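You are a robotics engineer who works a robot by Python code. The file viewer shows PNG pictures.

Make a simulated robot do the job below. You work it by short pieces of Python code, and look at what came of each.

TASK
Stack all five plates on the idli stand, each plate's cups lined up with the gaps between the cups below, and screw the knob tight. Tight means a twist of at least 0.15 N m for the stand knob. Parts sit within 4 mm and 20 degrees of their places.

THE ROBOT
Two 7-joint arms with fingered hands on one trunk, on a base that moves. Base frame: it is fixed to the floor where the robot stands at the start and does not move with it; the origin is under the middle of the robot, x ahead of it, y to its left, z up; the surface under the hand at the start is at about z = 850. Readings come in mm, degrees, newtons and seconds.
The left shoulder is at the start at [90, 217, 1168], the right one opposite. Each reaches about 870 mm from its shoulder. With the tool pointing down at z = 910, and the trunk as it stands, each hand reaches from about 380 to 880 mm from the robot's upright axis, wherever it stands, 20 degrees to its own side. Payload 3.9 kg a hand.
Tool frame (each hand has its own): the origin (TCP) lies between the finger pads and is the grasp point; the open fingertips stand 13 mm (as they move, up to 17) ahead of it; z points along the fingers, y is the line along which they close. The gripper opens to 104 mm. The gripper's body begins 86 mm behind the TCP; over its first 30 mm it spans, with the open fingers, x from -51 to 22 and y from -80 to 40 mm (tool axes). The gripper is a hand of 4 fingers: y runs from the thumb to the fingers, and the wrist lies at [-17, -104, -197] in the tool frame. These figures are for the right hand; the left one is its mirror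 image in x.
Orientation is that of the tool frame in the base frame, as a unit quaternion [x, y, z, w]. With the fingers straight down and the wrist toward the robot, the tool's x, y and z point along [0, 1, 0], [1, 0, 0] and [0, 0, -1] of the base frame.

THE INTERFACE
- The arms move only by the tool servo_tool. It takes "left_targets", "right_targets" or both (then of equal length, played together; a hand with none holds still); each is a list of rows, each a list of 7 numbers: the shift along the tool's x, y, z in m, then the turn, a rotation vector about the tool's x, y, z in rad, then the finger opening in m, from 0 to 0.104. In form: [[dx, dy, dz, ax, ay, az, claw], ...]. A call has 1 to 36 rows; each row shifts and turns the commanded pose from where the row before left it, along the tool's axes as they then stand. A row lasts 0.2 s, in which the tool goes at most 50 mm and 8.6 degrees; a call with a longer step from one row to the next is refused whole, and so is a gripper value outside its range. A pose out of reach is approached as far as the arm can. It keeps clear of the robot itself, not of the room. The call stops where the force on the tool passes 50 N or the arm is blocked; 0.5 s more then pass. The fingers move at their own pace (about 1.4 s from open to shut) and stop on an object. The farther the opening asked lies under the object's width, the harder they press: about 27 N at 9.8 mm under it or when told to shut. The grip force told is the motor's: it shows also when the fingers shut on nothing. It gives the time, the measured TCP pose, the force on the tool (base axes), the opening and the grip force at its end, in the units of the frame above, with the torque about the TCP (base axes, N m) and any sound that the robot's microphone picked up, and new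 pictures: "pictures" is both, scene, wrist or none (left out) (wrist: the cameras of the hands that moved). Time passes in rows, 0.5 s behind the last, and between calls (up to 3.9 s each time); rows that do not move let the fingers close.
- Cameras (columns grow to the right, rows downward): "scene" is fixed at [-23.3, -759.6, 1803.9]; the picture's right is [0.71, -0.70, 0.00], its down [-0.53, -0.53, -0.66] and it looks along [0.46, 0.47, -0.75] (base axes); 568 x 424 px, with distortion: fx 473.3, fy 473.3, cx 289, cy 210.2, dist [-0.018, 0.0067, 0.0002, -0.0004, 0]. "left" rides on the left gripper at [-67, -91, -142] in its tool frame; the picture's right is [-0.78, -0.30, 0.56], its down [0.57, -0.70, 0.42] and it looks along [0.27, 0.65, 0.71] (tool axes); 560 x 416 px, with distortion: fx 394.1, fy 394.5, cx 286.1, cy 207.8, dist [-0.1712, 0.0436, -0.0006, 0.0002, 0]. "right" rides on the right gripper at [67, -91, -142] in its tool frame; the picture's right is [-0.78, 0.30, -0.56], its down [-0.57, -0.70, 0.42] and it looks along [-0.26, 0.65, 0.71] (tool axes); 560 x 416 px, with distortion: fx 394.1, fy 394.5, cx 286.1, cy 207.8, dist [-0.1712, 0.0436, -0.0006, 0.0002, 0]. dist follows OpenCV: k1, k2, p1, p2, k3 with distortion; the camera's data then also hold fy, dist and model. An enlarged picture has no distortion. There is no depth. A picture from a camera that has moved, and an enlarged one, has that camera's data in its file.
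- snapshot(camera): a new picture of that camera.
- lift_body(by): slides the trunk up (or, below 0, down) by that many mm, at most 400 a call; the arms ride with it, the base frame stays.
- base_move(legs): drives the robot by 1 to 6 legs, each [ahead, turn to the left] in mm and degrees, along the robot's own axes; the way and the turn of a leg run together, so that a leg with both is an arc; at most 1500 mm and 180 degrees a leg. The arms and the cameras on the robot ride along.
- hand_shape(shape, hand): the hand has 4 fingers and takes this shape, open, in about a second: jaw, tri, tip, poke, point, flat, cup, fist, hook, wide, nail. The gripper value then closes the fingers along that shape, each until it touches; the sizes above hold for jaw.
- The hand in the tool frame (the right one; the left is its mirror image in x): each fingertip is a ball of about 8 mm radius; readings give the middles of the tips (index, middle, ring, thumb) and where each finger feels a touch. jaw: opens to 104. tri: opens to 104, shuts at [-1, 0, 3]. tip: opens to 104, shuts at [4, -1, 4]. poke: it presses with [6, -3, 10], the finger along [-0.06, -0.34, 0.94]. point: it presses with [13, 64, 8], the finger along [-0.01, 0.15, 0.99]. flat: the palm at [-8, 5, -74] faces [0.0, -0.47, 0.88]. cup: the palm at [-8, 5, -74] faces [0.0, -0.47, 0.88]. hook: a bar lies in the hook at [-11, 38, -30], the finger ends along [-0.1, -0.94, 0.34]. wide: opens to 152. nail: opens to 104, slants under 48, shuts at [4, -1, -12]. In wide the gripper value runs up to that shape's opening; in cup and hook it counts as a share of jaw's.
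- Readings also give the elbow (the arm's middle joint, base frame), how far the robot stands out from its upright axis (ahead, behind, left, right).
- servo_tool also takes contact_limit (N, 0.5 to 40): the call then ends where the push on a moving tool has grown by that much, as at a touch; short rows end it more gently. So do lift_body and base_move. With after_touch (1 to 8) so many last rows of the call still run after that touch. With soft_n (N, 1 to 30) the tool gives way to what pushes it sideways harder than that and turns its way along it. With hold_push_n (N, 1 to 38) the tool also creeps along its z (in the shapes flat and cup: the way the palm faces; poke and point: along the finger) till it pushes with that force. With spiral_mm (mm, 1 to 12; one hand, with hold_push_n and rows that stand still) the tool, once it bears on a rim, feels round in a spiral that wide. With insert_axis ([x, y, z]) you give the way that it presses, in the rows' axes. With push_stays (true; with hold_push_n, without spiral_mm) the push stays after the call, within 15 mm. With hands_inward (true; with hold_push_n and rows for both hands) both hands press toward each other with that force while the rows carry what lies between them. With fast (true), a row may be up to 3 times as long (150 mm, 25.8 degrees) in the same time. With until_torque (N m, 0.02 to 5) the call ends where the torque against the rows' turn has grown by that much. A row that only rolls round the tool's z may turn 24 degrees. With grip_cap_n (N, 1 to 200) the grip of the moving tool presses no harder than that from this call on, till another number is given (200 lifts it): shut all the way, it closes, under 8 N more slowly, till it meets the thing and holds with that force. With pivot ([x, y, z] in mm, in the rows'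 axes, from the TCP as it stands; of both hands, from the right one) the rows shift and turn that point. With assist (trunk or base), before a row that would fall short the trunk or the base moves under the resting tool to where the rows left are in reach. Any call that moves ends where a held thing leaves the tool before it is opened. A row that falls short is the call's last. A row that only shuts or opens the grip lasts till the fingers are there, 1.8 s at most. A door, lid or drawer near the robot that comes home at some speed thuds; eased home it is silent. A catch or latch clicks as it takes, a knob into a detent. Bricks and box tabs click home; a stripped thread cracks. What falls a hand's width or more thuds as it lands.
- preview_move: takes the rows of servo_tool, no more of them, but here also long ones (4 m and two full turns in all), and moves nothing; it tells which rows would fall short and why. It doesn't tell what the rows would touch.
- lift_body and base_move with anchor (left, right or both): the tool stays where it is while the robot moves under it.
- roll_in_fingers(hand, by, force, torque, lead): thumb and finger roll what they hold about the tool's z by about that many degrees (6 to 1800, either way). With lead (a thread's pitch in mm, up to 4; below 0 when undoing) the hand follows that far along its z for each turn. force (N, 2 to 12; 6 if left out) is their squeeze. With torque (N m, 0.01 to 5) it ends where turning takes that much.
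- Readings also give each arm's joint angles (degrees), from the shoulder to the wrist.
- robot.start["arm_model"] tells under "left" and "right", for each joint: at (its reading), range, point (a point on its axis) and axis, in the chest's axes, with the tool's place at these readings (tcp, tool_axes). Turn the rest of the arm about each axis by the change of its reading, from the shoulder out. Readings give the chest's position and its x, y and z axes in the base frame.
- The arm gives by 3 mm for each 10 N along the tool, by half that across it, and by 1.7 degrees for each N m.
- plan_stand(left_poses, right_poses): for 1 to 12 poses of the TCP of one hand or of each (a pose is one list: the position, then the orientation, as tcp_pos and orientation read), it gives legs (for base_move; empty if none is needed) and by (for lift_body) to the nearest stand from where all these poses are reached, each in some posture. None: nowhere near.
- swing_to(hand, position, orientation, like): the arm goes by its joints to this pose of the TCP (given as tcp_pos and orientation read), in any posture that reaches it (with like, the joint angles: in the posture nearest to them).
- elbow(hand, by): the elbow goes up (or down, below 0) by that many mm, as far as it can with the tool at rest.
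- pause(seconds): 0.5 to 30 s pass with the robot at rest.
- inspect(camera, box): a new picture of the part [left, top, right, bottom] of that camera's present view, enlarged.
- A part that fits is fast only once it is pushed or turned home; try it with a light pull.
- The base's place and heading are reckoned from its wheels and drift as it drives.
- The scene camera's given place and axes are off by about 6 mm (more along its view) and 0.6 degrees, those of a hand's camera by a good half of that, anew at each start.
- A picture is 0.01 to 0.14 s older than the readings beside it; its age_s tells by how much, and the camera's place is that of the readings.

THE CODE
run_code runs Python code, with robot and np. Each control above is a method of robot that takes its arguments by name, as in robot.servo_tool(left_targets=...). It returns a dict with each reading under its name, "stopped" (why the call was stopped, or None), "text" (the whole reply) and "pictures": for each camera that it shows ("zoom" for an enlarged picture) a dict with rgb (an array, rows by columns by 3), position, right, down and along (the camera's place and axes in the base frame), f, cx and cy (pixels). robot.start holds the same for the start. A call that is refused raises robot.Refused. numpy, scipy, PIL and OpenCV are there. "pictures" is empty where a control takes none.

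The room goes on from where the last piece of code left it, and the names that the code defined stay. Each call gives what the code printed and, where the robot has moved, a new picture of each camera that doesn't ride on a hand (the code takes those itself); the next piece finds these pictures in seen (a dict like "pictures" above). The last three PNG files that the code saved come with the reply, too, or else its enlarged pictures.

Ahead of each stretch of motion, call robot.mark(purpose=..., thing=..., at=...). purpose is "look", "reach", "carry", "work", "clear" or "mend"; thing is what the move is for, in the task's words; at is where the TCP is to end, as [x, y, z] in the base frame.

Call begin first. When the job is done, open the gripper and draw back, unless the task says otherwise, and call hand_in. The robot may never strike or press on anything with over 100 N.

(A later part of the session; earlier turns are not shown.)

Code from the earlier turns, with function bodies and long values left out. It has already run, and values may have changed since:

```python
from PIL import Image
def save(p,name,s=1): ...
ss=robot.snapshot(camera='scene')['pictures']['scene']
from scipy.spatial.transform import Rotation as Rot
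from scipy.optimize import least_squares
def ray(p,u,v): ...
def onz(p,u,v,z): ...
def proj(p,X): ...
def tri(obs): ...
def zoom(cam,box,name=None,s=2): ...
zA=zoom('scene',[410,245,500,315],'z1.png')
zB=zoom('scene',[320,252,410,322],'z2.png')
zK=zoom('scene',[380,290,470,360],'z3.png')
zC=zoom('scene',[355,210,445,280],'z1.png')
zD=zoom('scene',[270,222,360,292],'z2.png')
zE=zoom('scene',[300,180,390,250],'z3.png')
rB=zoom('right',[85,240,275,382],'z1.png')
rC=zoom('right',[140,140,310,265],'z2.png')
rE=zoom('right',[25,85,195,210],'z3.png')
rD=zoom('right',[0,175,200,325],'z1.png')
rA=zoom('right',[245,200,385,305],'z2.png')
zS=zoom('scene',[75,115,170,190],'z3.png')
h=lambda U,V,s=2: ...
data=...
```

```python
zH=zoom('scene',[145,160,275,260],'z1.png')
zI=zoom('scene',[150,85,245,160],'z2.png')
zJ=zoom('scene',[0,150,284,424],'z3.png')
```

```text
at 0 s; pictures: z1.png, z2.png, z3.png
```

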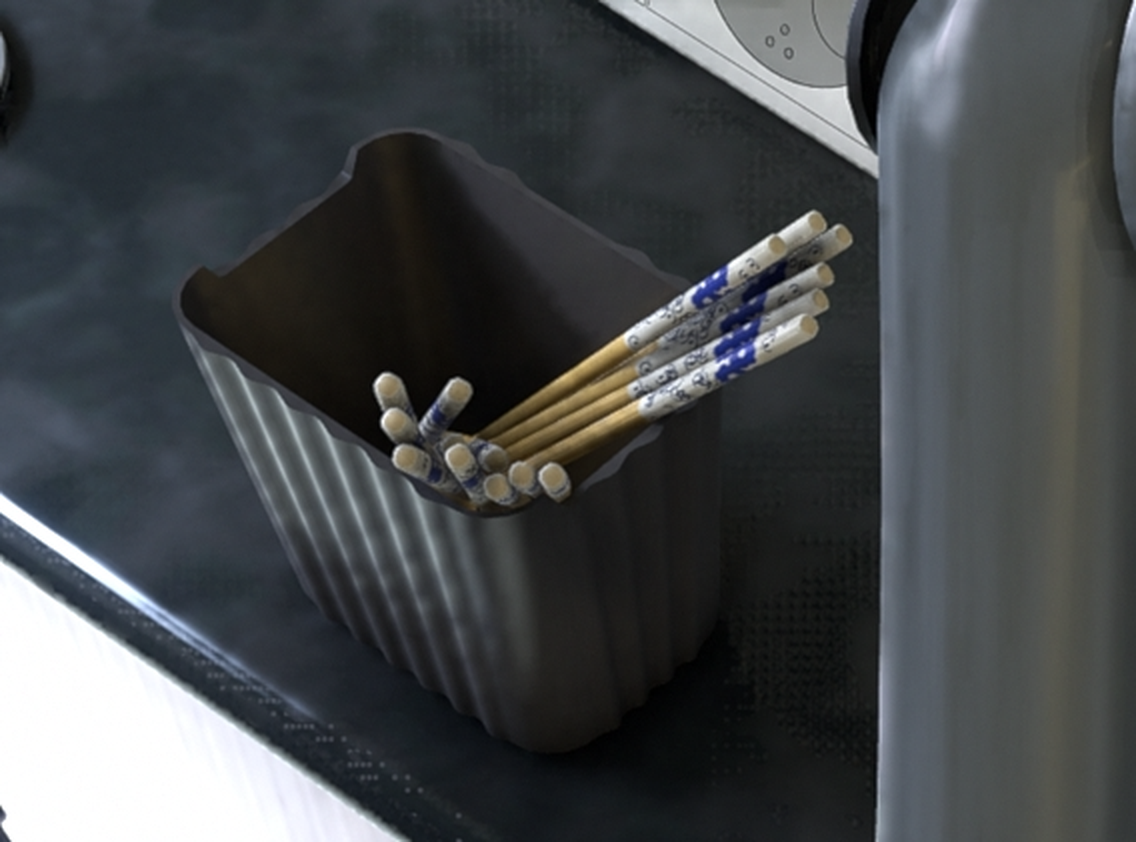

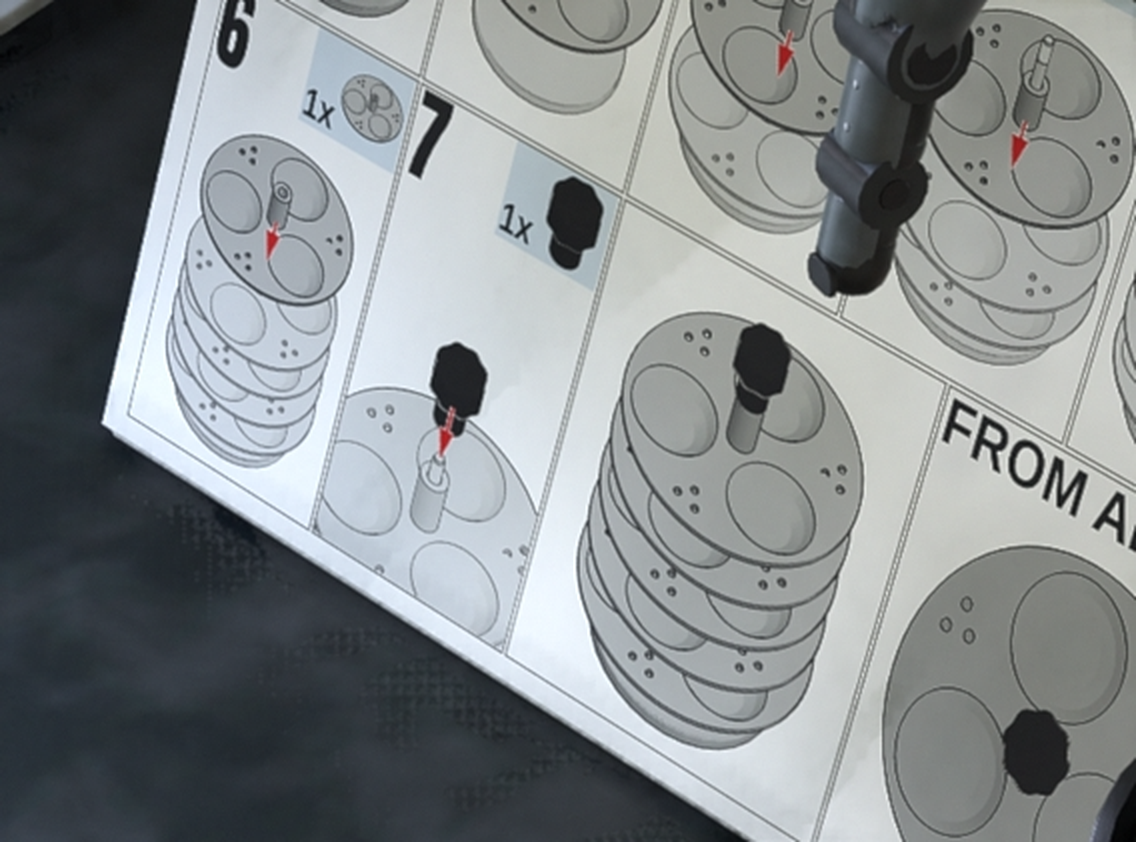

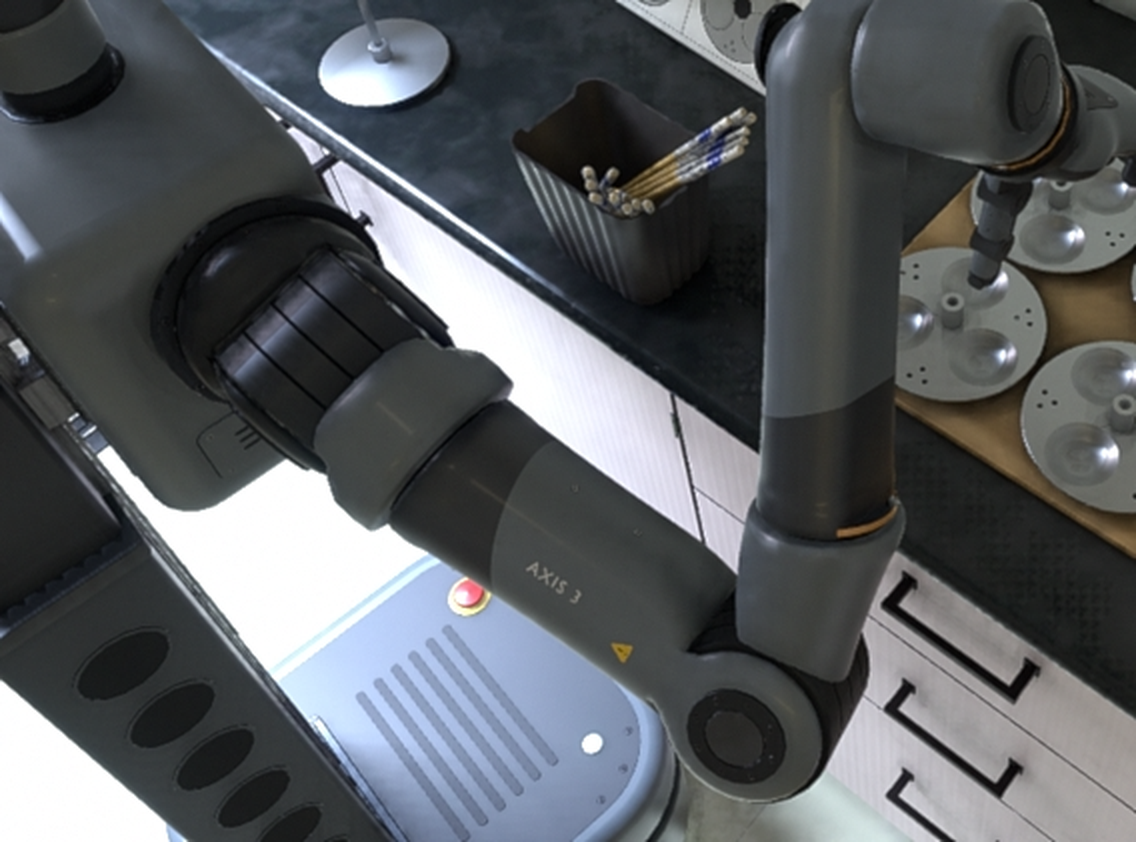

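```python
def height(p,uv,xy):
    o,d=ray(p,*uv); t=((np.array(xy)-o[:2])@d[:2])/(d[:2]@d[:2]); X=o+t*d; return X
b=onz(zH,*h(555,752),850); print('holder near corner',b, height(zH,h(490,515),b[:2]+[-8,-8]))
print([onz(zH,*h(*q),850) for q in [(315,605),(715,640)]])
for z in (990,1000): print(z,[onz(zH,*h(*q),z) for q in [(175,300),(400,130),(490,515),(715,300)]])
for z in (1050,1080): print(z,[onz(zH,*h(*q),z) for q in [(388,387),(553,480),(840,237),(805,327)]])
print('card',[onz(zI,*h(*q),850) for q in [(105,430),(750,840)]], onz(ss,283,79,1080))
c=onz(zS,*h(557,600),866);print(c,height(zS,h(373,93),c[:2]),height(zS,h(543,553),c[:2]),height(zS,h(391,142),c[:2]))
print('edge',[onz(zS,*h(*q),850) for q in [(0,600),(335,840)]])
# bundle: plates flat at the same height
def adj(p,dp,dr):
    q=dict(p); R=Rot.from_rotvec(np.radians(dr)).as_matrix()
    q['position']=np.array(p['position'])+dp
    for k in('right','down','along'): q[k]=R@np.array(p[k])
    return q
def platepts(c,yaw,g):
    r1,r2,w,H=g; pts=[[0,0,H]]
    for k in range(3):
        a=np.radians(yaw+120*k); e=np.array([np.cos(a),np.sin(a),0]); n=np.array([-np.sin(a),np.cos(a),0])
        pts+= [e*r1,e*r2+n*w,e*r2-n*w]
    return np.array(pts,float)+c
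init={'A':(675,-585),'B':(505,-455),'C':(665,-435),'D':(485,-305),'E':(655,-280)}
g0=[54,65,6.5,25]
st0={}
for k,(p1,a,p2,b) in data.items():
    c=onz(p2,*h(*b[0]),890); q=[onz(p2,*h(*x),865) for x in b[1:4]]; m=np.mean(q,0)-c
    st0[k]=[c[0],c[1],np.degrees(np.arctan2(m[1],m[0]))]
print(st0)
# associate
obs=[]
for k,(p1,a,p2,b) in data.items():
    P=platepts(np.array([st0[k][0],st0[k][1],865]),st0[k][2],g0); uv=proj(p2,P)
    for i,(x,y) in enumerate(zip(a,b)):
        yy=y
        if yy: j=int(np.argmin(np.linalg.norm(uv-h(*yy),axis=1)))
        else:
            d=proj(p1,P); off=np.array(h(*a[0]))-d[0]; j=int(np.argmin(np.linalg.norm(d+off-h(*x),axis=1)))
        if x: obs.append((k,j,'scene',p1,h(*x)))
        if y: obs.append((k,j,'right',p2,h(*y)))
print([(o[0],o[1]) for o in obs if o[2]=='scene'])
def res(x):
    r=[]; g=x[13:17]
    for k,j,cam,p,uv in obs:
        i='ABCDE'.index(k); s=x[17+3*i:20+3*i]
        P=platepts(np.array([s[0],s[1],x[12]]),s[2],g)[j]
        q=adj(p,x[0:3],x[3:6]) if cam=='scene' else adj(p,x[6:9],x[9:12])
        r+=list((proj(q,P)[0]-uv)/0.5)
    return np.r_[r,x[0:3]/4,x[3:6]/0.4,x[6:9]/2,x[9:12]/0.22]
x0=np.r_[np.zeros(12),865,g0,np.ravel([st0[k] for k in 'ABCDE'])]
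sol=least_squares(res,x0); print(sol.x[:17],sol.x[17:].reshape(5,3),np.sqrt(np.mean(sol.fun**2)))
print(np.sqrt(np.diag(np.linalg.inv(sol.jac.T@sol.jac))))
```

```text
holder near corner [ 331.89 -109.35  850.  ] [ 323.32 -117.04  973.15]
[array([314.12, -13.04, 850.  ]), array([ 393.12, -109.87,  850.  ])]
990 [array([301.57,  -4.93, 990.  ]), array([387.65,   6.05, 990.  ]), array([ 316.29, -130.07,  990.  ]), array([ 409.71, -111.16,  990.  ])]
1000 [array([ 297.58,  -14.2 , 1000.  ]), array([ 382.6 ,   -3.35, 1000.  ]), array([ 312.11, -137.81, 1000.  ]), array([ 404.39, -119.12, 1000.  ])]
1050 [array([ 298.85, -124.09, 1050.  ]), array([ 309.48, -178.36, 1050.  ]), array([ 415.9 , -164.41, 1050.  ]), array([ 388.26, -182.67, 1050.  ])]
1080 [array([ 286.03, -149.38, 1080.  ]), array([ 296.24, -201.49, 1080.  ]), array([ 398.42, -188.1 , 1080.  ]), array([ 371.88, -205.63, 1080.  ])]
card [array([524.74, 408.6 , 850.  ]), array([548.34, 141.98, 850.  ])] [ 746.51   47.12 1080.  ]
[326.75 284.73 866.  ] [ 326.93  284.67 1028.47] [327.43 284.5  882.11] [ 326.96  284.66 1014.04]
edge [array([228.99, 404.44, 850.  ]), array([246.74, 265.09, 850.  ])]
{'A': [np.float64(684.531655326937), np.float64(-594.0780022563938), np.float64(48.69841884518872)], 'B': [np.float64(507.72003413628215), np.float64(-454.1929844763932), np.float64(-4.395176381611187)], 'C': [np.float64(669.6090793001856), np.float64(-431.4786354348126), np.float64(93.714070978479)], 'D': [np.float64(483.9539030920956), np.float64(-294.9083299283619), np.float64(78.40123503331007)], 'E': [np.float64(642.7686978294244), np.float64(-271.0719640776444), np.float64(33.45163972760798)]}
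[('A', 0), ('A', 2), ('A', 3), ('A', 1), ('A', 6), ('A', 4), ('A', 5), ('A', 7), ('A', 8), ('A', 9), ('B', 0), ('B', 2), ('B', 3), ('B', 1), ('B', 6), ('B', 4), ('B', 5), ('B', 7), ('B', 8), ('B', 9), ('C', 0), ('C', 3), ('C', 2), ('C', 1), ('C', 8), ('C', 7), ('C', 9), ('C', 4), ('C', 6), ('C', 5), ('D', 0), ('D', 3), ('D', 2), ('D', 1), ('D', 8), ('D', 7), ('D', 9), ('D', 4), ('D', 6), ('D', 5), ('E', 7), ('E', 8), ('E', 9)]
[ -0.89   4.25   2.66   0.09   0.18   0.25   0.22  -1.06  -0.67  -0.15   0.16   0.02 875.87  51.82  61.46   6.46  24.84] [[ 674.   -589.6    48.51]
 [ 502.05 -453.76   -4.53]
 [ 659.13 -431.67   93.5 ]
 [ 478.88 -299.09   78.48]
 [ 632.72 -276.01   33.49]] 0.38042698442607975
[2.79 2.84 3.12 0.06 0.06 0.18 1.87 1.87 1.9  0.06 0.06 0.18 3.71 0.32 0.38 0.05 0.19 3.19 2.41 0.19 2.37 1.99 0.19 3.08 2.22 0.19 2.32 2.16 0.19 3.   2.42
 0.19]
at 0 s; pictures: none, as the robot has not moved
```

```python
R0=np.array([[0,1,0],[1,0,0],[0,0,-1.]])
def Rt(yaw,tilt=0,pitch=0):
    return Rot.from_euler('z',yaw,degrees=True).as_matrix()@R0@Rot.from_euler('y',tilt,degrees=True).as_matrix()@Rot.from_euler('x',pitch,degrees=True).as_matrix()
state={'r':robot.start}
def pose(hand,r=None):
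    r=r or state['r']; return np.array(r[hand+'_tcp_pos'],float),Rot.from_quat(r[hand+'_orientation']).as_matrix()
def rows_of(p,R,poses,grips):
    out=[]
    for (q,S),g in zip(poses,grips):
        out.append(list(R.T@(np.array(q)-p)/1000)+list(Rot.from_matrix(R.T@S).as_rotvec())+[g/1000]); p,R=np.array(q,float),S
    return [[float(v) for v in r] for r in out]
p,R=pose('right')
for yaw in (20,45,70,90):
    poses=[([479,-299,893],Rt(0,28)),([479,-299,1130],Rt(0,28)),([420,0,1130],Rt(yaw/2,28)),([327,284,1080],Rt(yaw,28)),([327,284,900],Rt(yaw,28))]
    r=robot.preview_move(right_targets=rows_of(p,R,poses,[50]*5)); print(yaw,r['text'])
print(r.keys())
```

```text
20 every row is in reach
right fingertips at the last pose, as now bent (base frame): [[379.0, 315.0, 903.0], [387.0, 297.0, 891.0], [394.0, 275.0, 884.0], [271.0, 264.0, 899.0]]
45 every row is in reach
right fingertips at the last pose, as now bent (base frame): [[361.0, 334.0, 903.0], [376.0, 321.0, 891.0], [391.0, 304.0, 884.0], [285.0, 242.0, 899.0]]
70 every row is in reach
right fingertips at the last pose, as now bent (base frame): [[337.0, 343.0, 903.0], [356.0, 337.0, 891.0], [377.0, 329.0, 884.0], [307.0, 228.0, 899.0]]
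90 right hand would fall short: row 4, 5 (row 4: the arm would meet the other arm; short by 136.0 mm and 20.0 degrees; another posture of the arm reaches the last pose; with assist the robot looks for a place from which the rows are in reach)
right fingertips at the last pose, as now bent (base frame): [[316.0, 343.0, 903.0], [336.0, 344.0, 891.0], [359.0, 343.0, 884.0], [327.0, 224.0, 899.0]]
dict_keys(['stopped', 'text', 'right hand would fall short', 'right fingertips at the last pose, as now bent (base frame)', 'pictures'])
at 0 s; pictures: scene
```

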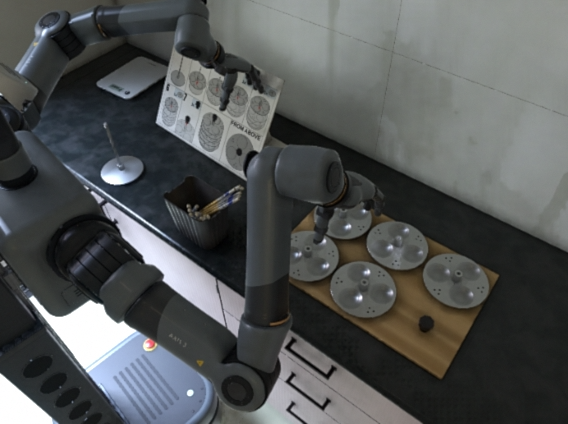

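```python
AM=robot.start['arm_model']
def fk(hand,q,chest):
    m=AM[hand]; T=np.eye(4); pts=[]
    for i in range(7):
        a=np.array(m['axis'][i]);a=a/np.linalg.norm(a); pt=np.array(m['point'][i])
        pts.append(T[:3,:3]@pt+T[:3,3])
        Rr=Rot.from_rotvec(a*np.radians(q[i]-m['at'][i])).as_matrix(); M=np.eye(4); M[:3,:3]=Rr; M[:3,3]=pt-Rr@pt; T=T@M
    tcp=T[:3,:3]@np.array(m['tcp'])+T[:3,3]; Rm=T[:3,:3]@np.array(m['tool_axes']).T
    return tcp+chest,Rm,np.array(pts)+chest
def ik(hand,p,R,chest,q0,elz=None,w=0.002):
    lo,hi=np.array(AM[hand]['range']).T
    def f(q):
        t,S,pts=fk(hand,q,chest)
        r=np.r_[t-p,300*Rot.from_matrix(S@R.T).as_rotvec(),w*(q-q0)]
        if elz is not None: r=np.r_[r,0.05*(pts[3][2]-elz)]
        return r
    s=least_squares(f,np.clip(q0,lo+1.01,hi-1.01),bounds=(lo+1,hi-1)); t,S,pts=fk(hand,s.x,chest)
    return s.x,np.linalg.norm(s.fun[:6]),pts
def interp(p,R,q,S,n):
    rv=Rot.from_matrix(S@R.T).as_rotvec()
    return [(p+(np.array(q)-p)*t,Rot.from_rotvec(rv*t).as_matrix()@R) for t in np.linspace(0,1,n+1)[1:]]
q0=np.array(robot.start['right_joint angles'])
for up in (0,100,200):
  for yaw in (30,55):
    chest=np.array([-0.8,-0.3,1147.1+up]); q=q0.copy(); p,R=pose('right'); p=p+[0,0,up]
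    print('up',up,'yaw',yaw)
    for P,S in [([479,-299,893],Rt(0,28)),([479,-299,1130],Rt(0,28)),([420,0,1130],Rt(yaw/2,28)),([327,284,1080],Rt(yaw,28)),([327,284,900],Rt(yaw,28))]:
        for a,b in interp(p,R,P,S,6): q,e,pts=ik('right',a,b,chest,q)
        p,R=np.array(P,float),S
        print('  ',P,q.round(0),round(e,1),'elbow',pts[3].round(0),'wrist',pts[5].round(0))
```

```text
up 0 yaw 30
   [479, -299, 893] [ -7.  32.  14. 130.  56. -81.  23.] 0.0 elbow [  59. -382.  904.] wrist [ 375. -406. 1059.]
   [479, -299, 1130] [  22.   50.   26.  129.   78. -106.   46.] 0.0 elbow [ 190. -443.  997.] wrist [ 375. -406. 1296.]
   [420, 0, 1130] [  46.   24.  -17.  142.   55. -112.   72.] 0.0 elbow [ 311. -298.  988.] wrist [ 347. -130. 1296.]
   [327, 284, 1080] [ 65.  -2. -54. 116.  37. -93.  84.] 0.0 elbow [ 336. -136. 1033.] wrist [ 290.  139. 1246.]
   [327, 284, 900] [ 49.   6. -75. 112.  20. -72.  85.] 0.0 elbow [ 301. -194.  962.] wrist [ 290.  139. 1066.]
up 0 yaw 55
   [479, -299, 893] [ -7.  32.  14. 130.  56. -81.  23.] 0.0 elbow [  59. -382.  904.] wrist [ 375. -406. 1059.]
   [479, -299, 1130] [  22.   50.   26.  129.   78. -106.   46.] 0.0 elbow [ 190. -443.  997.] wrist [ 375. -406. 1296.]
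   [420, 0, 1130] [ 48.  38. -16. 139.  73. -97.  64.] 0.0 elbow [ 306. -358. 1025.] wrist [ 377. -143. 1296.]
   [327, 284, 1080] [ 70.   5. -50. 111.  61. -79.  59.] 0.0 elbow [ 355. -162. 1060.] wrist [ 355.  137. 1246.]
   [327, 284, 900] [ 53.   9. -68. 108.  46. -61.  54.] 0.0 elbow [ 317. -202.  980.] wrist [ 355.  137. 1066.]
up 100 yaw 30
   [479, -299, 893] [-12.  26.   9. 121.  50. -70.  13.] 0.0 elbow [  34. -354.  990.] wrist [ 375. -406. 1059.]
   [479, -299, 1130] [  7.  40.  23. 134.  67. -97.  36.] 0.0 elbow [ 133. -417. 1040.] wrist [ 375. -406. 1296.]
   [420, 0, 1130] [  22.    2.  -24.  143.   23. -113.   46.] 0.0 elbow [ 204. -213.  987.] wrist [ 347. -130. 1296.]
   [327, 284, 1080] [ 32. -14. -60. 112.   9. -91.  61.] 0.0 elbow [ 214. -113. 1017.] wrist [ 290.  139. 1246.]
   [327, 284, 900] [ 20.  -2. -71. 100.   3. -64.  62.] 0.0 elbow [ 174. -177.  979.] wrist [ 290.  139. 1066.]
up 100 yaw 55
   [479, -299, 893] [-12.  26.   9. 121.  50. -70.  13.] 0.0 elbow [  34. -354.  990.] wrist [ 375. -406. 1059.]
   [479, -299, 1130] [  7.  40.  23. 134.  67. -97.  36.] 0.0 elbow [ 133. -417. 1040.] wrist [ 375. -406. 1296.]
   [420, 0, 1130] [  24.    7.  -18.  140.   40. -110.   41.] 0.0 elbow [ 221. -239.  996.] wrist [ 377. -143. 1296.]
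   [327, 284, 1080] [ 38. -12. -51. 108.  35. -88.  39.] 0.0 elbow [ 247. -121. 1034.] wrist [ 355.  137. 1246.]
   [327, 284, 900] [ 25.  -4. -62.  97.  30. -64.  29.] 0.0 elbow [ 202. -169.  992.] wrist [ 355.  137. 1066.]
up 200 yaw 30
   [479, -299, 893] [-12.  22.   4. 107.  50. -59.   2.] 0.0 elbow [  31. -332. 1080.] wrist [ 375. -406. 1059.]
   [479, -299, 1130] [ -4.  33.  17. 132.  58. -86.  26.] 0.0 elbow [  78. -387. 1107.] wrist [ 375. -406. 1296.]
   [420, 0, 1130] [  4.   6. -31. 140.  16. -94.  37.] 0.0 elbow [ 113. -240. 1060.] wrist [ 347. -130. 1296.]
   [327, 284, 1080] [ 14. -13. -65. 106.  -1. -78.  51.] 0.0 elbow [ 142. -129. 1081.] wrist [ 290.  139. 1246.]
   [327, 284, 900] [  8.  -6. -68.  85.  -4. -49.  53.] 0.0 elbow [ 118. -162. 1067.] wrist [ 290.  139. 1066.]
up 200 yaw 55
   [479, -299, 893] [-12.  22.   4. 107.  50. -59.   2.] 0.0 elbow [  31. -332. 1080.] wrist [ 375. -406. 1059.]
   [479, -299, 1130] [ -4.  33.  17. 132.  58. -86.  26.] 0.0 elbow [  78. -387. 1107.] wrist [ 375. -406. 1296.]
   [420, 0, 1130] [ 12.  24. -28. 139.  40. -86.  39.] 0.0 elbow [ 159. -325. 1089.] wrist [ 377. -143. 1296.]
   [327, 284, 1080] [ 32.  -4. -59. 104.  34. -74.  36.] 0.0 elbow [ 232. -162. 1110.] wrist [ 355.  137. 1246.]
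   [327, 284, 900] [ 24.  -2. -68.  83.  33. -49.  25.] 0.0 elbow [ 197. -175. 1088.] wrist [ 355.  137. 1066.]
at 0 s; pictures: none, as the robot has not moved
```

```python
CAM={}
for hd in('left','right'):
    p,R=pose(hd,robot.start); pc=robot.start['pictures'][hd]
    CAM[hd]=dict(t=R.T@(pc['position']-p),R=R.T@np.array([pc['right'],pc['down'],pc['along']]).T,f=pc['f'],fy=pc['fy'],cx=pc['cx'],cy=pc['cy'],dist=pc['dist'])
    print(hd,CAM[hd]['t'],CAM[hd]['R'].T)
def camat(hd,p,R):
    c=CAM[hd]; M=R@c['R']; return dict(position=p+R@c['t'],right=M[:,0],down=M[:,1],along=M[:,2],f=c['f'],fy=c['fy'],cx=c['cx'],cy=c['cy'],dist=c['dist'])
ql0=np.array(robot.start['left_joint angles']); chest=np.array([-0.8,-0.3,1347.1]); lo,hi=np.array(AM['left']['range']).T
T=np.array([327,284,1000.])
for az in (70,90,110,125):
  for el in (30,40):
    def f(q):
        t,S,pts=fk('left',q,chest); c=camat('left',t,S)
        want=T+400*np.array([np.cos(np.radians(el))*np.cos(np.radians(az)),np.cos(np.radians(el))*np.sin(np.radians(az)),np.sin(np.radians(el))])
        uv=proj(c,T)[0]
        m=np.maximum(0,np.maximum(lo+15-q,q-hi+15))
        return np.r_[(c['position']-want)/10,(uv-[420,190])/20,(q-ql0)/40,m]
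    s=least_squares(f,ql0); t,S,pts=fk('left',s.x,chest); c=camat('left',t,S)
    print(az,el,round(s.cost,1),s.x.round(0),'tcp',t.round(0),'d',np.linalg.norm((t-T)[:2]).round(0),'cam',c['position'].round(0),'el',pts[3].round(0),'uv',proj(c,[T+[0,0,70],T-[0,0,140]]).round(0).ravel(),'z',S[:,2],'y',S[:,1])
```

```text
left [ -65.8  -89.7 -142.6] [[-0.78 -0.3   0.56]
 [ 0.57 -0.7   0.42]
 [ 0.26  0.65  0.71]]
right [  67.8  -88.6 -141.5] [[-0.78  0.3  -0.56]
 [-0.57 -0.7   0.42]
 [-0.26  0.65  0.71]]
70 30 5.3 [  63.  103. -114.   68.  -25.  100. -139.] tcp [ 331.  478. 1127.] d 194.0 cam [ 439.  602. 1202.] el [ 125.  503. 1411.] uv [433. 279. 379. 116.] z [-0.17 -0.98 -0.02] y [-0.23  0.06 -0.97]
70 40 3.3 [  67.  114. -105.   81.  -36.  100. -123.] tcp [ 321.  456. 1173.] d 172.0 cam [ 433.  571. 1258.] el [  79.  498. 1441.] uv [435. 252. 403. 105.] z [-0.16 -0.98 -0.15] y [-0.3   0.2  -0.93]
90 30 4.8 [  68.  124. -123.   88.  -21.   95. -117.] tcp [ 268.  467. 1150.] d 192.0 cam [ 328.  630. 1201.] el [  27.  489. 1450.] uv [426. 260. 414.  88.] z [ 0.26 -0.97 -0.01] y [-0.45 -0.11 -0.88]
90 40 4.4 [  75.  132. -121.   94.  -33.   88. -132.] tcp [ 257.  456. 1159.] d 186.0 cam [ 329.  590. 1257.] el [ -10.  476. 1453.] uv [452. 246. 381. 113.] z [ 0.04 -0.99 -0.13] y [-0.13  0.12 -0.98]
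110 30 7.3 [  48.  132. -126.  102.   -5.   79. -157.] tcp [ 193.  450. 1120.] d 214.0 cam [ 213.  613. 1196.] el [  -2.  465. 1487.] uv [462. 245. 367.  99.] z [ 0.32 -0.95  0.07] y [-0.04 -0.08 -1.  ]
110 40 19.1 [  44.  134. -115.  103.  -12.   78. -157.] tcp [ 207.  445. 1136.] d 201.0 cam [ 251.  593. 1230.] el [   0.  460. 1497.] uv [472. 221. 366.  97.] z [ 0.14 -0.99 -0.03] y [ 0.01  0.03 -1.  ]
125 30 19.8 [  17.  134. -117.  118.   14.   79. -157.] tcp [ 162.  413. 1127.] d 209.0 cam [ 137.  588. 1166.] el [  31.  452. 1520.] uv [449. 240. 398.  62.] z [ 0.63 -0.76  0.16] y [-0.17 -0.33 -0.93]
125 40 55.5 [  26.  136. -115.  116.    4.   76. -158.] tcp [ 178.  405. 1130.] d 192.0 cam [ 185.  576. 1189.] el [  16.  448. 1521.] uv [468. 218. 384.  53.] z [ 0.44 -0.89  0.11] y [-0.13 -0.19 -0.97]
at 0 s; pictures: none, as the robot has not moved
```

```python
pl,Rl=pose('left'); pl=pl+[0,0,200]
out=[]
for yaw in (-40,-60,-80,-100,-120):
  for tilt in (0,-20,-35):
    for pitch in (0,-20):
        S=Rt(yaw,tilt,pitch)
        for uvw in [(400,130)]:
            c=camat('left',np.zeros(3),S); o,d=ray(c,*uvw); t=T-400*d-o
            q=ql0.copy(); em=0
            for a,b in interp(pl,Rl,t,S,8): q,e,pts=ik('left',a,b,chest,q); em=max(em,e)
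            c=camat('left',t,S)
            print(yaw,tilt,pitch,'tcp',t.round(0),'d',np.linalg.norm((t-T)[:2]).round(0),'az',np.degrees(np.arctan2(-d[1],-d[0])).round(0),'el',np.degrees(np.arcsin(-d[2])).round(0),'err',round(em,1),q.round(0),'elb',pts[3].round(0),'uv',proj(c,[T+[0,0,70],T-[0,0,140]]).round(0).ravel())
```

```text
-40 0 0 tcp [ 255.  470. 1156.] d 199.0 az 134.0 el 48.0 err 108.7 [  14.  146.  -65.  114. -163.  -53. -113.] elb [  48.  407. 1571.] uv [371.  83. 438. 195.]
-40 0 -20 tcp [ 222.  497. 1087.] d 238.0 az 135.0 el 28.0 err 18.2 [  43.  139. -103.  108. -162.  -62. -131.] elb [  -9.  445. 1514.] uv [361.  74. 458. 220.]
-40 -20 0 tcp [ 285.  506. 1114.] d 226.0 az 114.0 el 43.0 err 144.9 [ -13.  137.  -43.   96. -163.  -67.  -99.] elb [ 114.  438. 1537.] uv [396.  69. 404. 214.]
-40 -20 -20 tcp [ 237.  516. 1049.] d 248.0 az 125.0 el 25.0 err 95.4 [  19.  119.  -84.   88. -157.  -75. -116.] elb [  68.  489. 1463.] uv [385.  61. 420. 238.]
-40 -35 0 tcp [ 301.  525. 1073.] d 242.0 az 103.0 el 35.0 err 233.1 [ -65.  129.    3.   69. -163.  -83.  -90.] elb [ 161.  470. 1456.] uv [415.  64. 378. 223.]
-40 -35 -20 tcp [ 243.  522. 1016.] d 253.0 az 119.0 el 20.0 err 111.5 [  15.  105.  -79.   72. -162.  -84. -101.] elb [  90.  508. 1399.] uv [405.  57. 390. 245.]
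-60 0 0 tcp [ 323.  483. 1156.] d 199.0 az 114.0 el 48.0 err 99.5 [  -5.  146.  -43.  104. -163.  -62. -118.] elb [ 103.  402. 1573.] uv [371.  83. 438. 195.]
-60 0 -20 tcp [ 301.  520. 1087.] d 238.0 az 115.0 el 28.0 err 57.5 [   3.  122.  -58.   87. -163.  -76. -130.] elb [  83.  480. 1482.] uv [361.  74. 458. 220.]
-60 -20 0 tcp [ 364.  507. 1114.] d 226.0 az 94.0 el 43.0 err 248.4 [ -54.  144.   -7.   72. -159.  -82. -106.] elb [ 207.  422. 1496.] uv [396.  69. 404. 214.]
-60 -20 -20 tcp [ 322.  532. 1049.] d 248.0 az 105.0 el 25.0 err 196.9 [ -65.  121.    8.   71. -163.  -83. -112.] elb [ 129.  486. 1445.] uv [385.  61. 420. 238.]
-60 -35 0 tcp [ 385.  519. 1073.] d 242.0 az 83.0 el 35.0 err 324.8 [   1.   52.   27.  100.  -81.  114. -171.] elb [ 101.  458. 1180.] uv [415.  64. 378. 223.]
-60 -35 -20 tcp [ 329.  537. 1016.] d 253.0 az 99.0 el 20.0 err 216.2 [ -65.  123.    6.   73. -163.  -82. -102.] elb [ 138.  481. 1448.] uv [405.  57. 390. 245.]
-80 0 0 tcp [ 391.  473. 1156.] d 199.0 az 94.0 el 48.0 err 248.7 [  89.   73. -146.   35. -163. -106. -121.] elb [ 267.  444. 1408.] uv [371.  83. 438. 195.]
-80 0 -20 tcp [ 384.  515. 1087.] d 238.0 az 95.0 el 28.0 err 94.4 [ -65.  130.   11.   67. -162.  -87. -132.] elb [ 171.  464. 1459.] uv [361.  74. 458. 220.]
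-80 -20 0 tcp [ 438.  481. 1114.] d 226.0 az 74.0 el 43.0 err 282.5 [  78.   56. -146.   16. -163. -114. -106.] elb [ 315.  400. 1344.] uv [396.  69. 404. 214.]
-80 -20 -20 tcp [ 407.  519. 1049.] d 248.0 az 85.0 el 25.0 err 176.8 [  73.   70. -137.   33. -162. -108. -116.] elb [ 266.  449. 1351.] uv [385.  61. 420. 238.]
-80 -35 0 tcp [ 462.  485. 1073.] d 242.0 az 63.0 el 35.0 err 374.0 [  14.   53.   11.   97.  -78.  114. -171.] elb [ 160.  452. 1192.] uv [415.  64. 378. 223.]
-80 -35 -20 tcp [ 416.  520. 1016.] d 253.0 az 79.0 el 20.0 err 261.2 [ -65.  140.    8.   71. -163.  -85. -107.] elb [ 207.  438. 1469.] uv [405.  57. 390. 245.]
-100 0 0 tcp [ 452.  439. 1156.] d 199.0 az 74.0 el 48.0 err 223.6 [  87.   57. -146.   20. -163. -114. -127.] elb [ 322.  391. 1380.] uv [371.  83. 438. 195.]
-100 0 -20 tcp [ 459.  482. 1087.] d 238.0 az 75.0 el 28.0 err 127.2 [  87.   66. -146.   39. -163. -107. -137.] elb [ 290.  426. 1393.] uv [361.  74. 458. 220.]
-100 -20 0 tcp [ 499.  431. 1114.] d 226.0 az 54.0 el 43.0 err 257.9 [  80.   45. -146.   12. -163. -114. -112.] elb [ 345.  353. 1334.] uv [396.  69. 404. 214.]
-100 -20 -20 tcp [ 483.  477. 1049.] d 248.0 az 65.0 el 25.0 err 210.7 [  76.   53. -143.   22. -163. -114. -120.] elb [ 320.  391. 1328.] uv [385.  61. 420. 238.]
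-100 -35 0 tcp [ 523.  427. 1073.] d 242.0 az 43.0 el 35.0 err 417.1 [  26.   51.   -4.   97.  -73.  114. -171.] elb [ 211.  434. 1201.] uv [415.  64. 378. 223.]
-100 -35 -20 tcp [ 491.  476. 1016.] d 253.0 az 59.0 el 20.0 err 436.8 [  13.   40.   17.   89.  -68.  114. -171.] elb [ 163.  410. 1144.] uv [405.  57. 390. 245.]
-120 0 0 tcp [ 497.  387. 1156.] d 199.0 az 54.0 el 48.0 err 195.4 [  90.   47. -146.   20. -163. -114. -134.] elb [ 349.  347. 1380.] uv [371.  83. 438. 195.]
-120 0 -20 tcp [ 519.  424. 1087.] d 238.0 az 55.0 el 28.0 err 156.0 [  85.   50. -146.   27. -163. -114. -142.] elb [ 339.  367. 1362.] uv [361.  74. 458. 220.]
-120 -20 0 tcp [ 538.  364. 1114.] d 226.0 az 34.0 el 43.0 err 277.9 [  85.   36. -146.   14. -163. -114. -118.] elb [ 366.  305. 1341.] uv [396.  69. 404. 214.]
-120 -20 -20 tcp [ 539.  413. 1049.] d 248.0 az 45.0 el 25.0 err 169.9 [  80.   41. -146.   20. -163. -114. -125.] elb [ 351.  337. 1323.] uv [385.  61. 420. 238.]
-120 -35 0 tcp [ 560.  351. 1073.] d 242.0 az 23.0 el 35.0 err 452.4 [  36.   46.  -18.   98.  -69.  114. -171.] elb [ 255.  405. 1207.] uv [415.  64. 378. 223.]
-120 -35 -20 tcp [ 547.  408. 1016.] d 253.0 az 39.0 el 20.0 err 470.5 [  21.   37.    4.   86.  -60.  114. -171.] elb [ 203.  388. 1146.] uv [405.  57. 390. 245.]
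at 0 s; pictures: none, as the robot has not moved
```

```python
robot.mark(purpose='reach',thing='first plate',at=[502,-454,893])
r=robot.hand_shape(shape='tip',hand='right'); print(r['text'])
r=robot.lift_body(by=200,anchor='right'); state['r']=r; print(r['text'])
s1=robot.snapshot(camera='right')['pictures']['right']; save(s1,'r.png',2)
```

```text
time: 0.9
left_tcp_pos: [603.9, 61.6, 1085.4]
left_orientation: [0.707, 0.707, 0.0, 0.0]
left_force: [0.0, -0.5, 0.6]
left_moment: [0.07, 0.03, -0.03]
left_grip_width: 103.7
left_grasp_force: 0.0
left_shape: jaw
left_fingertips: [[-11.6, 59.2, 3.1], [10.7, 60.4, 3.5], [35.4, 59.1, 0.0], [-0.3, -60.5, 1.2]]
left_joint angles: [93.8, 58.4, -68.2, 91.8, -105.6, 78.8, -124.6]
left_elbow: [326.4, 369.9, 1245.1]
right_tcp_pos: [424.8, -431.6, 1161.7]
right_orientation: [0.707, 0.707, 0.0, 0.0]
right_force: [0.3, 0.1, 0.0]
right_moment: [0.0, 0.03, 0.0]
right_grip_width: 98.0
right_grasp_force: 0.0
right_shape: tip
right_fingertips: [[12.3, 57.9, 3.5], [-10.4, -3.8, -40.6], [-29.7, -7.5, -50.9], [0.0, -59.4, 2.1]]
right_joint angles: [15.0, 65.4, 38.4, 125.7, 76.1, -114.5, 23.4]
right_elbow: [144.0, -489.8, 1057.8]
trunk travel left (down, up): [-600.0, 340.0]
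robot x, y, heading: [-2.2, -0.1, 0.2]
stands out: [681.0, 235.0, 437.0, 565.0]
chest position: [-0.9, -0.3, 1147.1]
chest axes: [[1.0, 0.0, -0.0001], [0.0, 1.0, 0.0001], [0.0001, -0.0001, 1.0]]
time: 4.5
left_tcp_pos: [603.8, 61.5, 1284.2]
left_orientation: [0.707, 0.707, 0.0, 0.0]
left_force: [0.5, 0.9, 0.4]
left_moment: [0.01, -0.01, 0.0]
left_grip_width: 103.7
left_grasp_force: 0.1
left_shape: jaw
left_fingertips: [[-11.6, 59.2, 3.1], [10.7, 60.4, 3.5], [35.4, 59.1, 0.0], [-0.3, -60.5, 1.2]]
left_joint angles: [93.9, 58.4, -68.3, 91.7, -105.6, 78.7, -124.6]
left_elbow: [323.1, 372.7, 1444.4]
right_tcp_pos: [426.5, -431.8, 1160.7]
right_orientation: [0.707, 0.707, 0.0, 0.0]
right_force: [0.1, 0.9, 0.3]
right_moment: [0.0, -0.01, 0.02]
right_grip_width: 97.9
right_grasp_force: 0.1
right_shape: tip
right_fingertips: [[12.3, 57.9, 3.5], [-11.9, -3.1, -45.5], [-29.7, -6.6, -53.3], [0.0, -59.4, 2.1]]
right_joint angles: [-11.3, 42.7, 30.0, 135.8, 52.3, -93.3, 11.0]
right_elbow: [45.0, -429.1, 1143.7]
trunk travel left (down, up): [-800.0, 140.0]
robot x, y, heading: [-2.2, -0.1, 0.2]
stands out: [681.0, 235.0, 438.0, 504.0]
chest position: [0.9, 0.2, 1345.8]
chest axes: [[1.0, 0.0, -0.0001], [0.0, 1.0, -0.0001], [0.0001, 0.0001, 1.0]]
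at 4 s; pictures: scene, r.png
```

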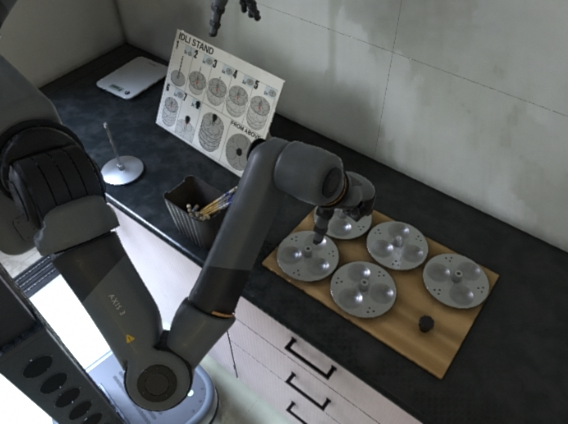

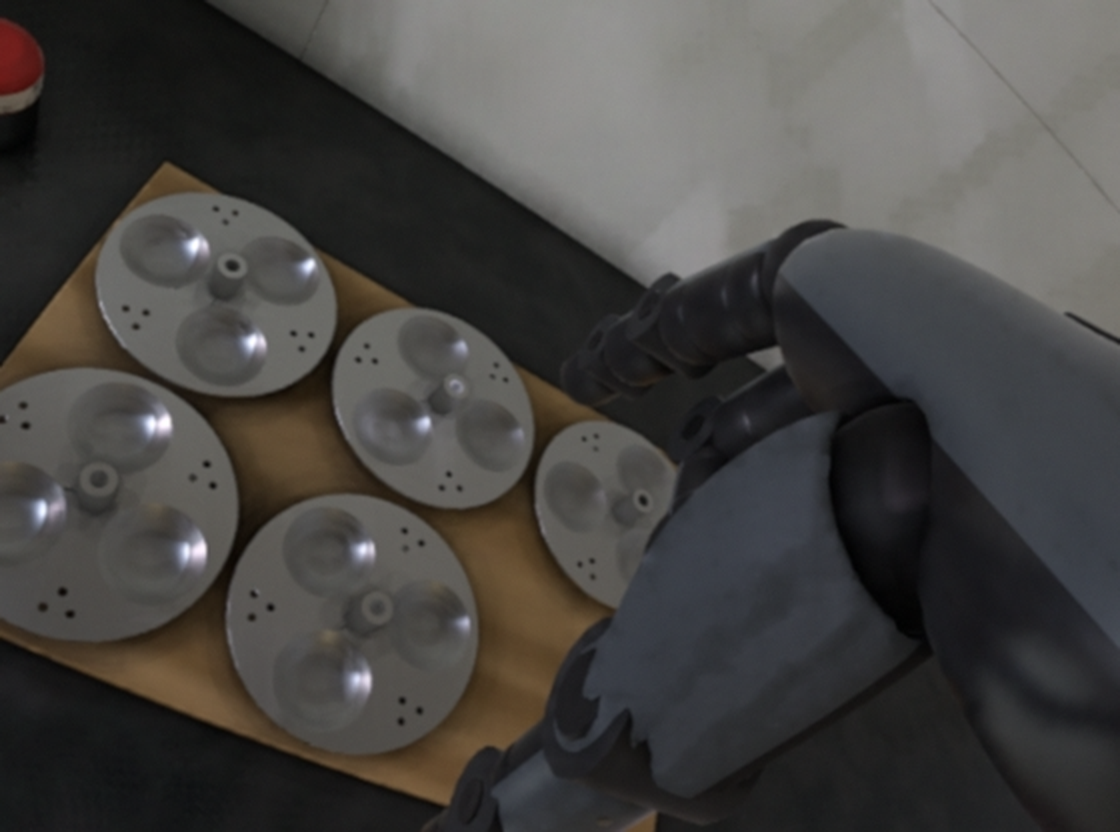

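```python
from scipy.interpolate import CubicSpline
G=np.array([4.,0,3]); TILT=28
def brief(r,hd='right'):
    p,R=pose(hd,r)
    print('t',r['time'],'stop',r['stopped'],'tcp',p,'G',p+R@G,'F',r[hd+'_force'],'M',r[hd+'_moment'],'w',r[hd+'_grip_width'],'gf',r[hd+'_grasp_force'],'elbow',r[hd+'_elbow'],'q',r[hd+'_joint angles'],'chest z',r['chest position'][2])
    print('   tips',r[hd+'_fingertips'],{k:v for k,v in r.items() if not(k.startswith('left_') or k in('text','pictures','time','stopped','trunk travel left (down, up)','robot x, y, heading','stands out','chest position','chest axes') or k[6:] in('tcp_pos','orientation','force','moment','grip_width','grasp_force','shape','fingertips','joint angles','elbow'))})
def ease(n,ramp=2):
    w=np.ones(n)
    for i in range(min(ramp,n//2)):
        w[i]=w[n-1-i]=(i+1)/(ramp+1)
    return np.cumsum(w)/w.sum()
def path(p,R,pts,S,g0,g1,vmax=45,wmax=8.0,rwin=(0,1),gwin=(0,1),ramp=2,rad=60,nmin=1):
    # TCP path through pts with rounded corners; turn from R to S inside the window rwin of the way
    P=[np.array(p,float)]+[np.array(q,float) for q in pts]; dense=[P[0]]
    for i in range(1,len(P)-1):
        a,b,c=P[i-1],P[i],P[i+1]; la,lc=np.linalg.norm(b-a),np.linalg.norm(c-b)
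        ra=min(rad,la*(0.5 if i>1 else 0.8)); rc=min(rad,lc*(0.5 if i<len(P)-2 else 0.8))
        s,e=b+(a-b)*ra/la,b+(c-b)*rc/lc
        dense+=[(1-t)**2*s+2*t*(1-t)*b+t*t*e for t in np.linspace(0,1,12)]
    dense.append(P[-1]); dense=np.array(dense)
    L=np.r_[0,np.cumsum(np.linalg.norm(np.diff(dense,axis=0),axis=1)+1e-9)]
    rv=Rot.from_matrix(S@R.T).as_rotvec()
    win=lambda t,w:float(np.clip((t-w[0])/(w[1]-w[0]),0,1))
    for n in range(nmin,60):
        ts=ease(n,ramp); poses=[(np.array([np.interp(t*L[-1],L,dense[:,k]) for k in range(3)]),Rot.from_rotvec(rv*win(t,rwin)).as_matrix()@R) for t in ts]
        rows=rows_of(p,R,poses,[g0+(g1-g0)*win(t,gwin) for t in ts]); a=np.array(rows)
        if np.linalg.norm(a[:,:3],axis=1).max()*1000<=vmax and np.degrees(np.linalg.norm(a[:,3:6],axis=1)).max()<=wmax: return rows,poses
def go(rows,**kw):
    r=robot.servo_tool(right_targets=rows,**kw); state['r']=r; brief(r); return r
S=Rt(-4,TILT); tgt=np.array([502,-454,990.])-S@G
p,R=pose('right'); rows,ps=path(p,R,[tgt],S,98,50); print(len(rows),robot.preview_move(right_targets=rows)['text'])
r=go(rows); print('want',tgt)
v1=robot.snapshot(camera='right')['pictures']['right']; save(v1,'r.png',2)
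```

```text
7 every row is in reach
right fingertips at the last pose, as now bent (base frame): [[559.0, -451.0, 995.0], [495.0, -490.0, 1027.0], [490.0, -510.0, 1025.0], [441.0, -454.0, 991.0]]
t 6.3 stop None tcp [ 502.8 -460.7  991.1] G [ 503.14 -455.77  990.33] F [0.2, 0.3, 0.6] M [0.0, 0.02, -0.02] w 53.1 gf 0.1 elbow [87.4, -391.0, 1112.3] q [-2.0, 32.7, 24.9, 97.0, 63.8, -75.0, -3.8] chest z 1345.8
   tips [[9.7, 31.3, 3.7], [-11.7, -3.9, -45.8], [-29.7, -6.6, -53.3], [-0.3, -34.9, 3.3]] {"right joints allow a turn about the tool's z of": [100.0, -90.0]}
want [ 501.66 -458.93  990.77]
at 6 s; pictures: scene, r.png
```

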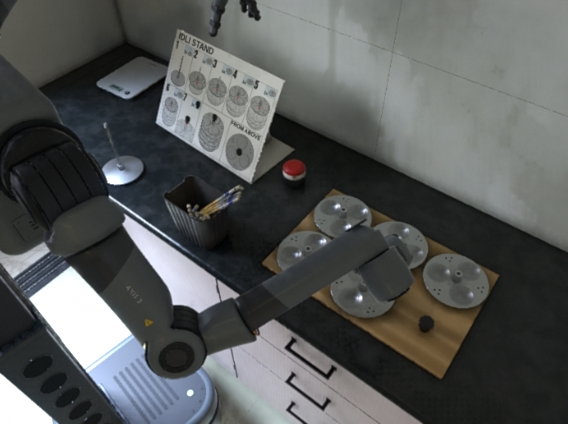

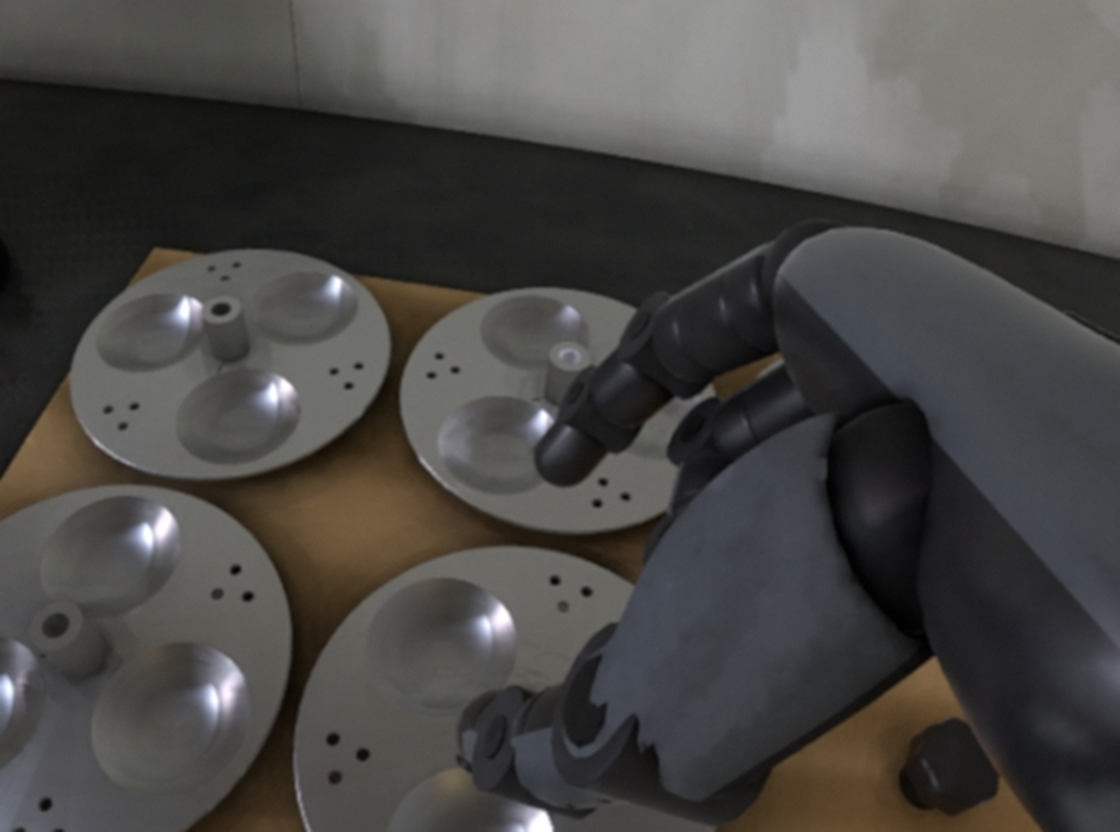

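```python
from scipy.ndimage import map_coordinates, gaussian_filter
from scipy.optimize import minimize
from PIL import ImageDraw
def circ(c,rad,Rm=np.eye(3),n=48):
    a=np.linspace(0,2*np.pi,n,endpoint=False); return c+(np.stack([np.cos(a),np.sin(a),0*a],1)*rad)@Rm.T
def gray(p,sig=0.8):
    key='_g%.1f'%sig
    if key not in p: p[key]=gaussian_filter(np.log(p['rgb'].astype(float).mean(2)+15),sig)
    return p[key]
def match(p,c,rads,Rm=np.eye(3),search=8,signs=None,cap=0.15):
    g=gray(p); U=[];N=[];sg=[]
    for i,rad in enumerate(rads):
        u=proj(p,circ(c,rad,Rm)); t=np.roll(u,-1,0)-np.roll(u,1,0); n=np.stack([t[:,1],-t[:,0]],1); n/=np.linalg.norm(n,axis=1)[:,None]
        if np.mean(np.sum(n*(u-u.mean(0)),1))<0: n=-n
        U.append(u);N.append(n);sg+=[signs[i] if signs else 0]*len(u)
    U=np.vstack(U);N=np.vstack(N);sg=np.array(sg)
    def sc(d):
        a=U+d+N*0.8;b=U+d-N*0.8
        e=map_coordinates(g,a[:,::-1].T,order=1,mode='nearest')-map_coordinates(g,b[:,::-1].T,order=1,mode='nearest')
        e=np.where(sg==0,np.abs(e),e*sg); return np.mean(np.tanh(e/cap))
    best=max(((sc(np.array([x,y])),x,y) for x in range(-search,search+1) for y in range(-search,search+1)))
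    s=minimize(lambda d:-sc(d),np.array(best[1:],float),method='Nelder-Mead',options=dict(xatol=0.02,fatol=1e-5,initial_simplex=np.array(best[1:],float)+[[0,0],[.5,0],[0,.5]]))
    return proj(p,c)[0]+s.x,-s.fun,s.x,U+s.x
def draw(p,curves,name,s=2,pts=()):
    im=Image.fromarray(p['rgb']).resize((p['rgb'].shape[1]*s,p['rgb'].shape[0]*s),Image.LANCZOS); d=ImageDraw.Draw(im)
    for U in curves:
        for u,v in (np.array(U)+0.5)*s-0.5: d.point((u,v),fill=(255,0,0))
    for u,v in pts:
        u,v=(u+0.5)*s-0.5,(v+0.5)*s-0.5; d.line((u-5,v,u+5,v),fill=(0,255,0)); d.line((u,v-5,u,v+5),fill=(0,255,0))
    im.save(name)
v1E=zoom('right',[25,115,205,250]); v1C=zoom('right',[185,135,365,270]); v1D=zoom('right',[0,260,200,410]); v1B=zoom('right',[135,265,325,406]); v1K=zoom('right',[430,340,520,410],'z3.png')
x=sol.x; gm=x[13:17]; PZ=x[12]; PL={k:x[17+3*i:20+3*i].copy() for i,k in enumerate('ABCDE')}
def overlay(p,ks,name):
    cs=[]
    for k in ks:
        P=platepts(np.array([PL[k][0],PL[k][1],PZ]),PL[k][2],gm)
        cs+=[proj(p,circ(P[0],9.3)),proj(p,circ(P[0],4.8)),proj(p,circ(P[0]-[0,0,gm[3]],76,n=300))]+[proj(p,circ(c,2.4)) for c in P[1:]]
    draw(p,cs,name)
overlay(v1E,'E','z1.png'); overlay(v1D,'D','z2.png')
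```

```text
at 6 s; pictures: z3.png, z1.png, z2.png
```

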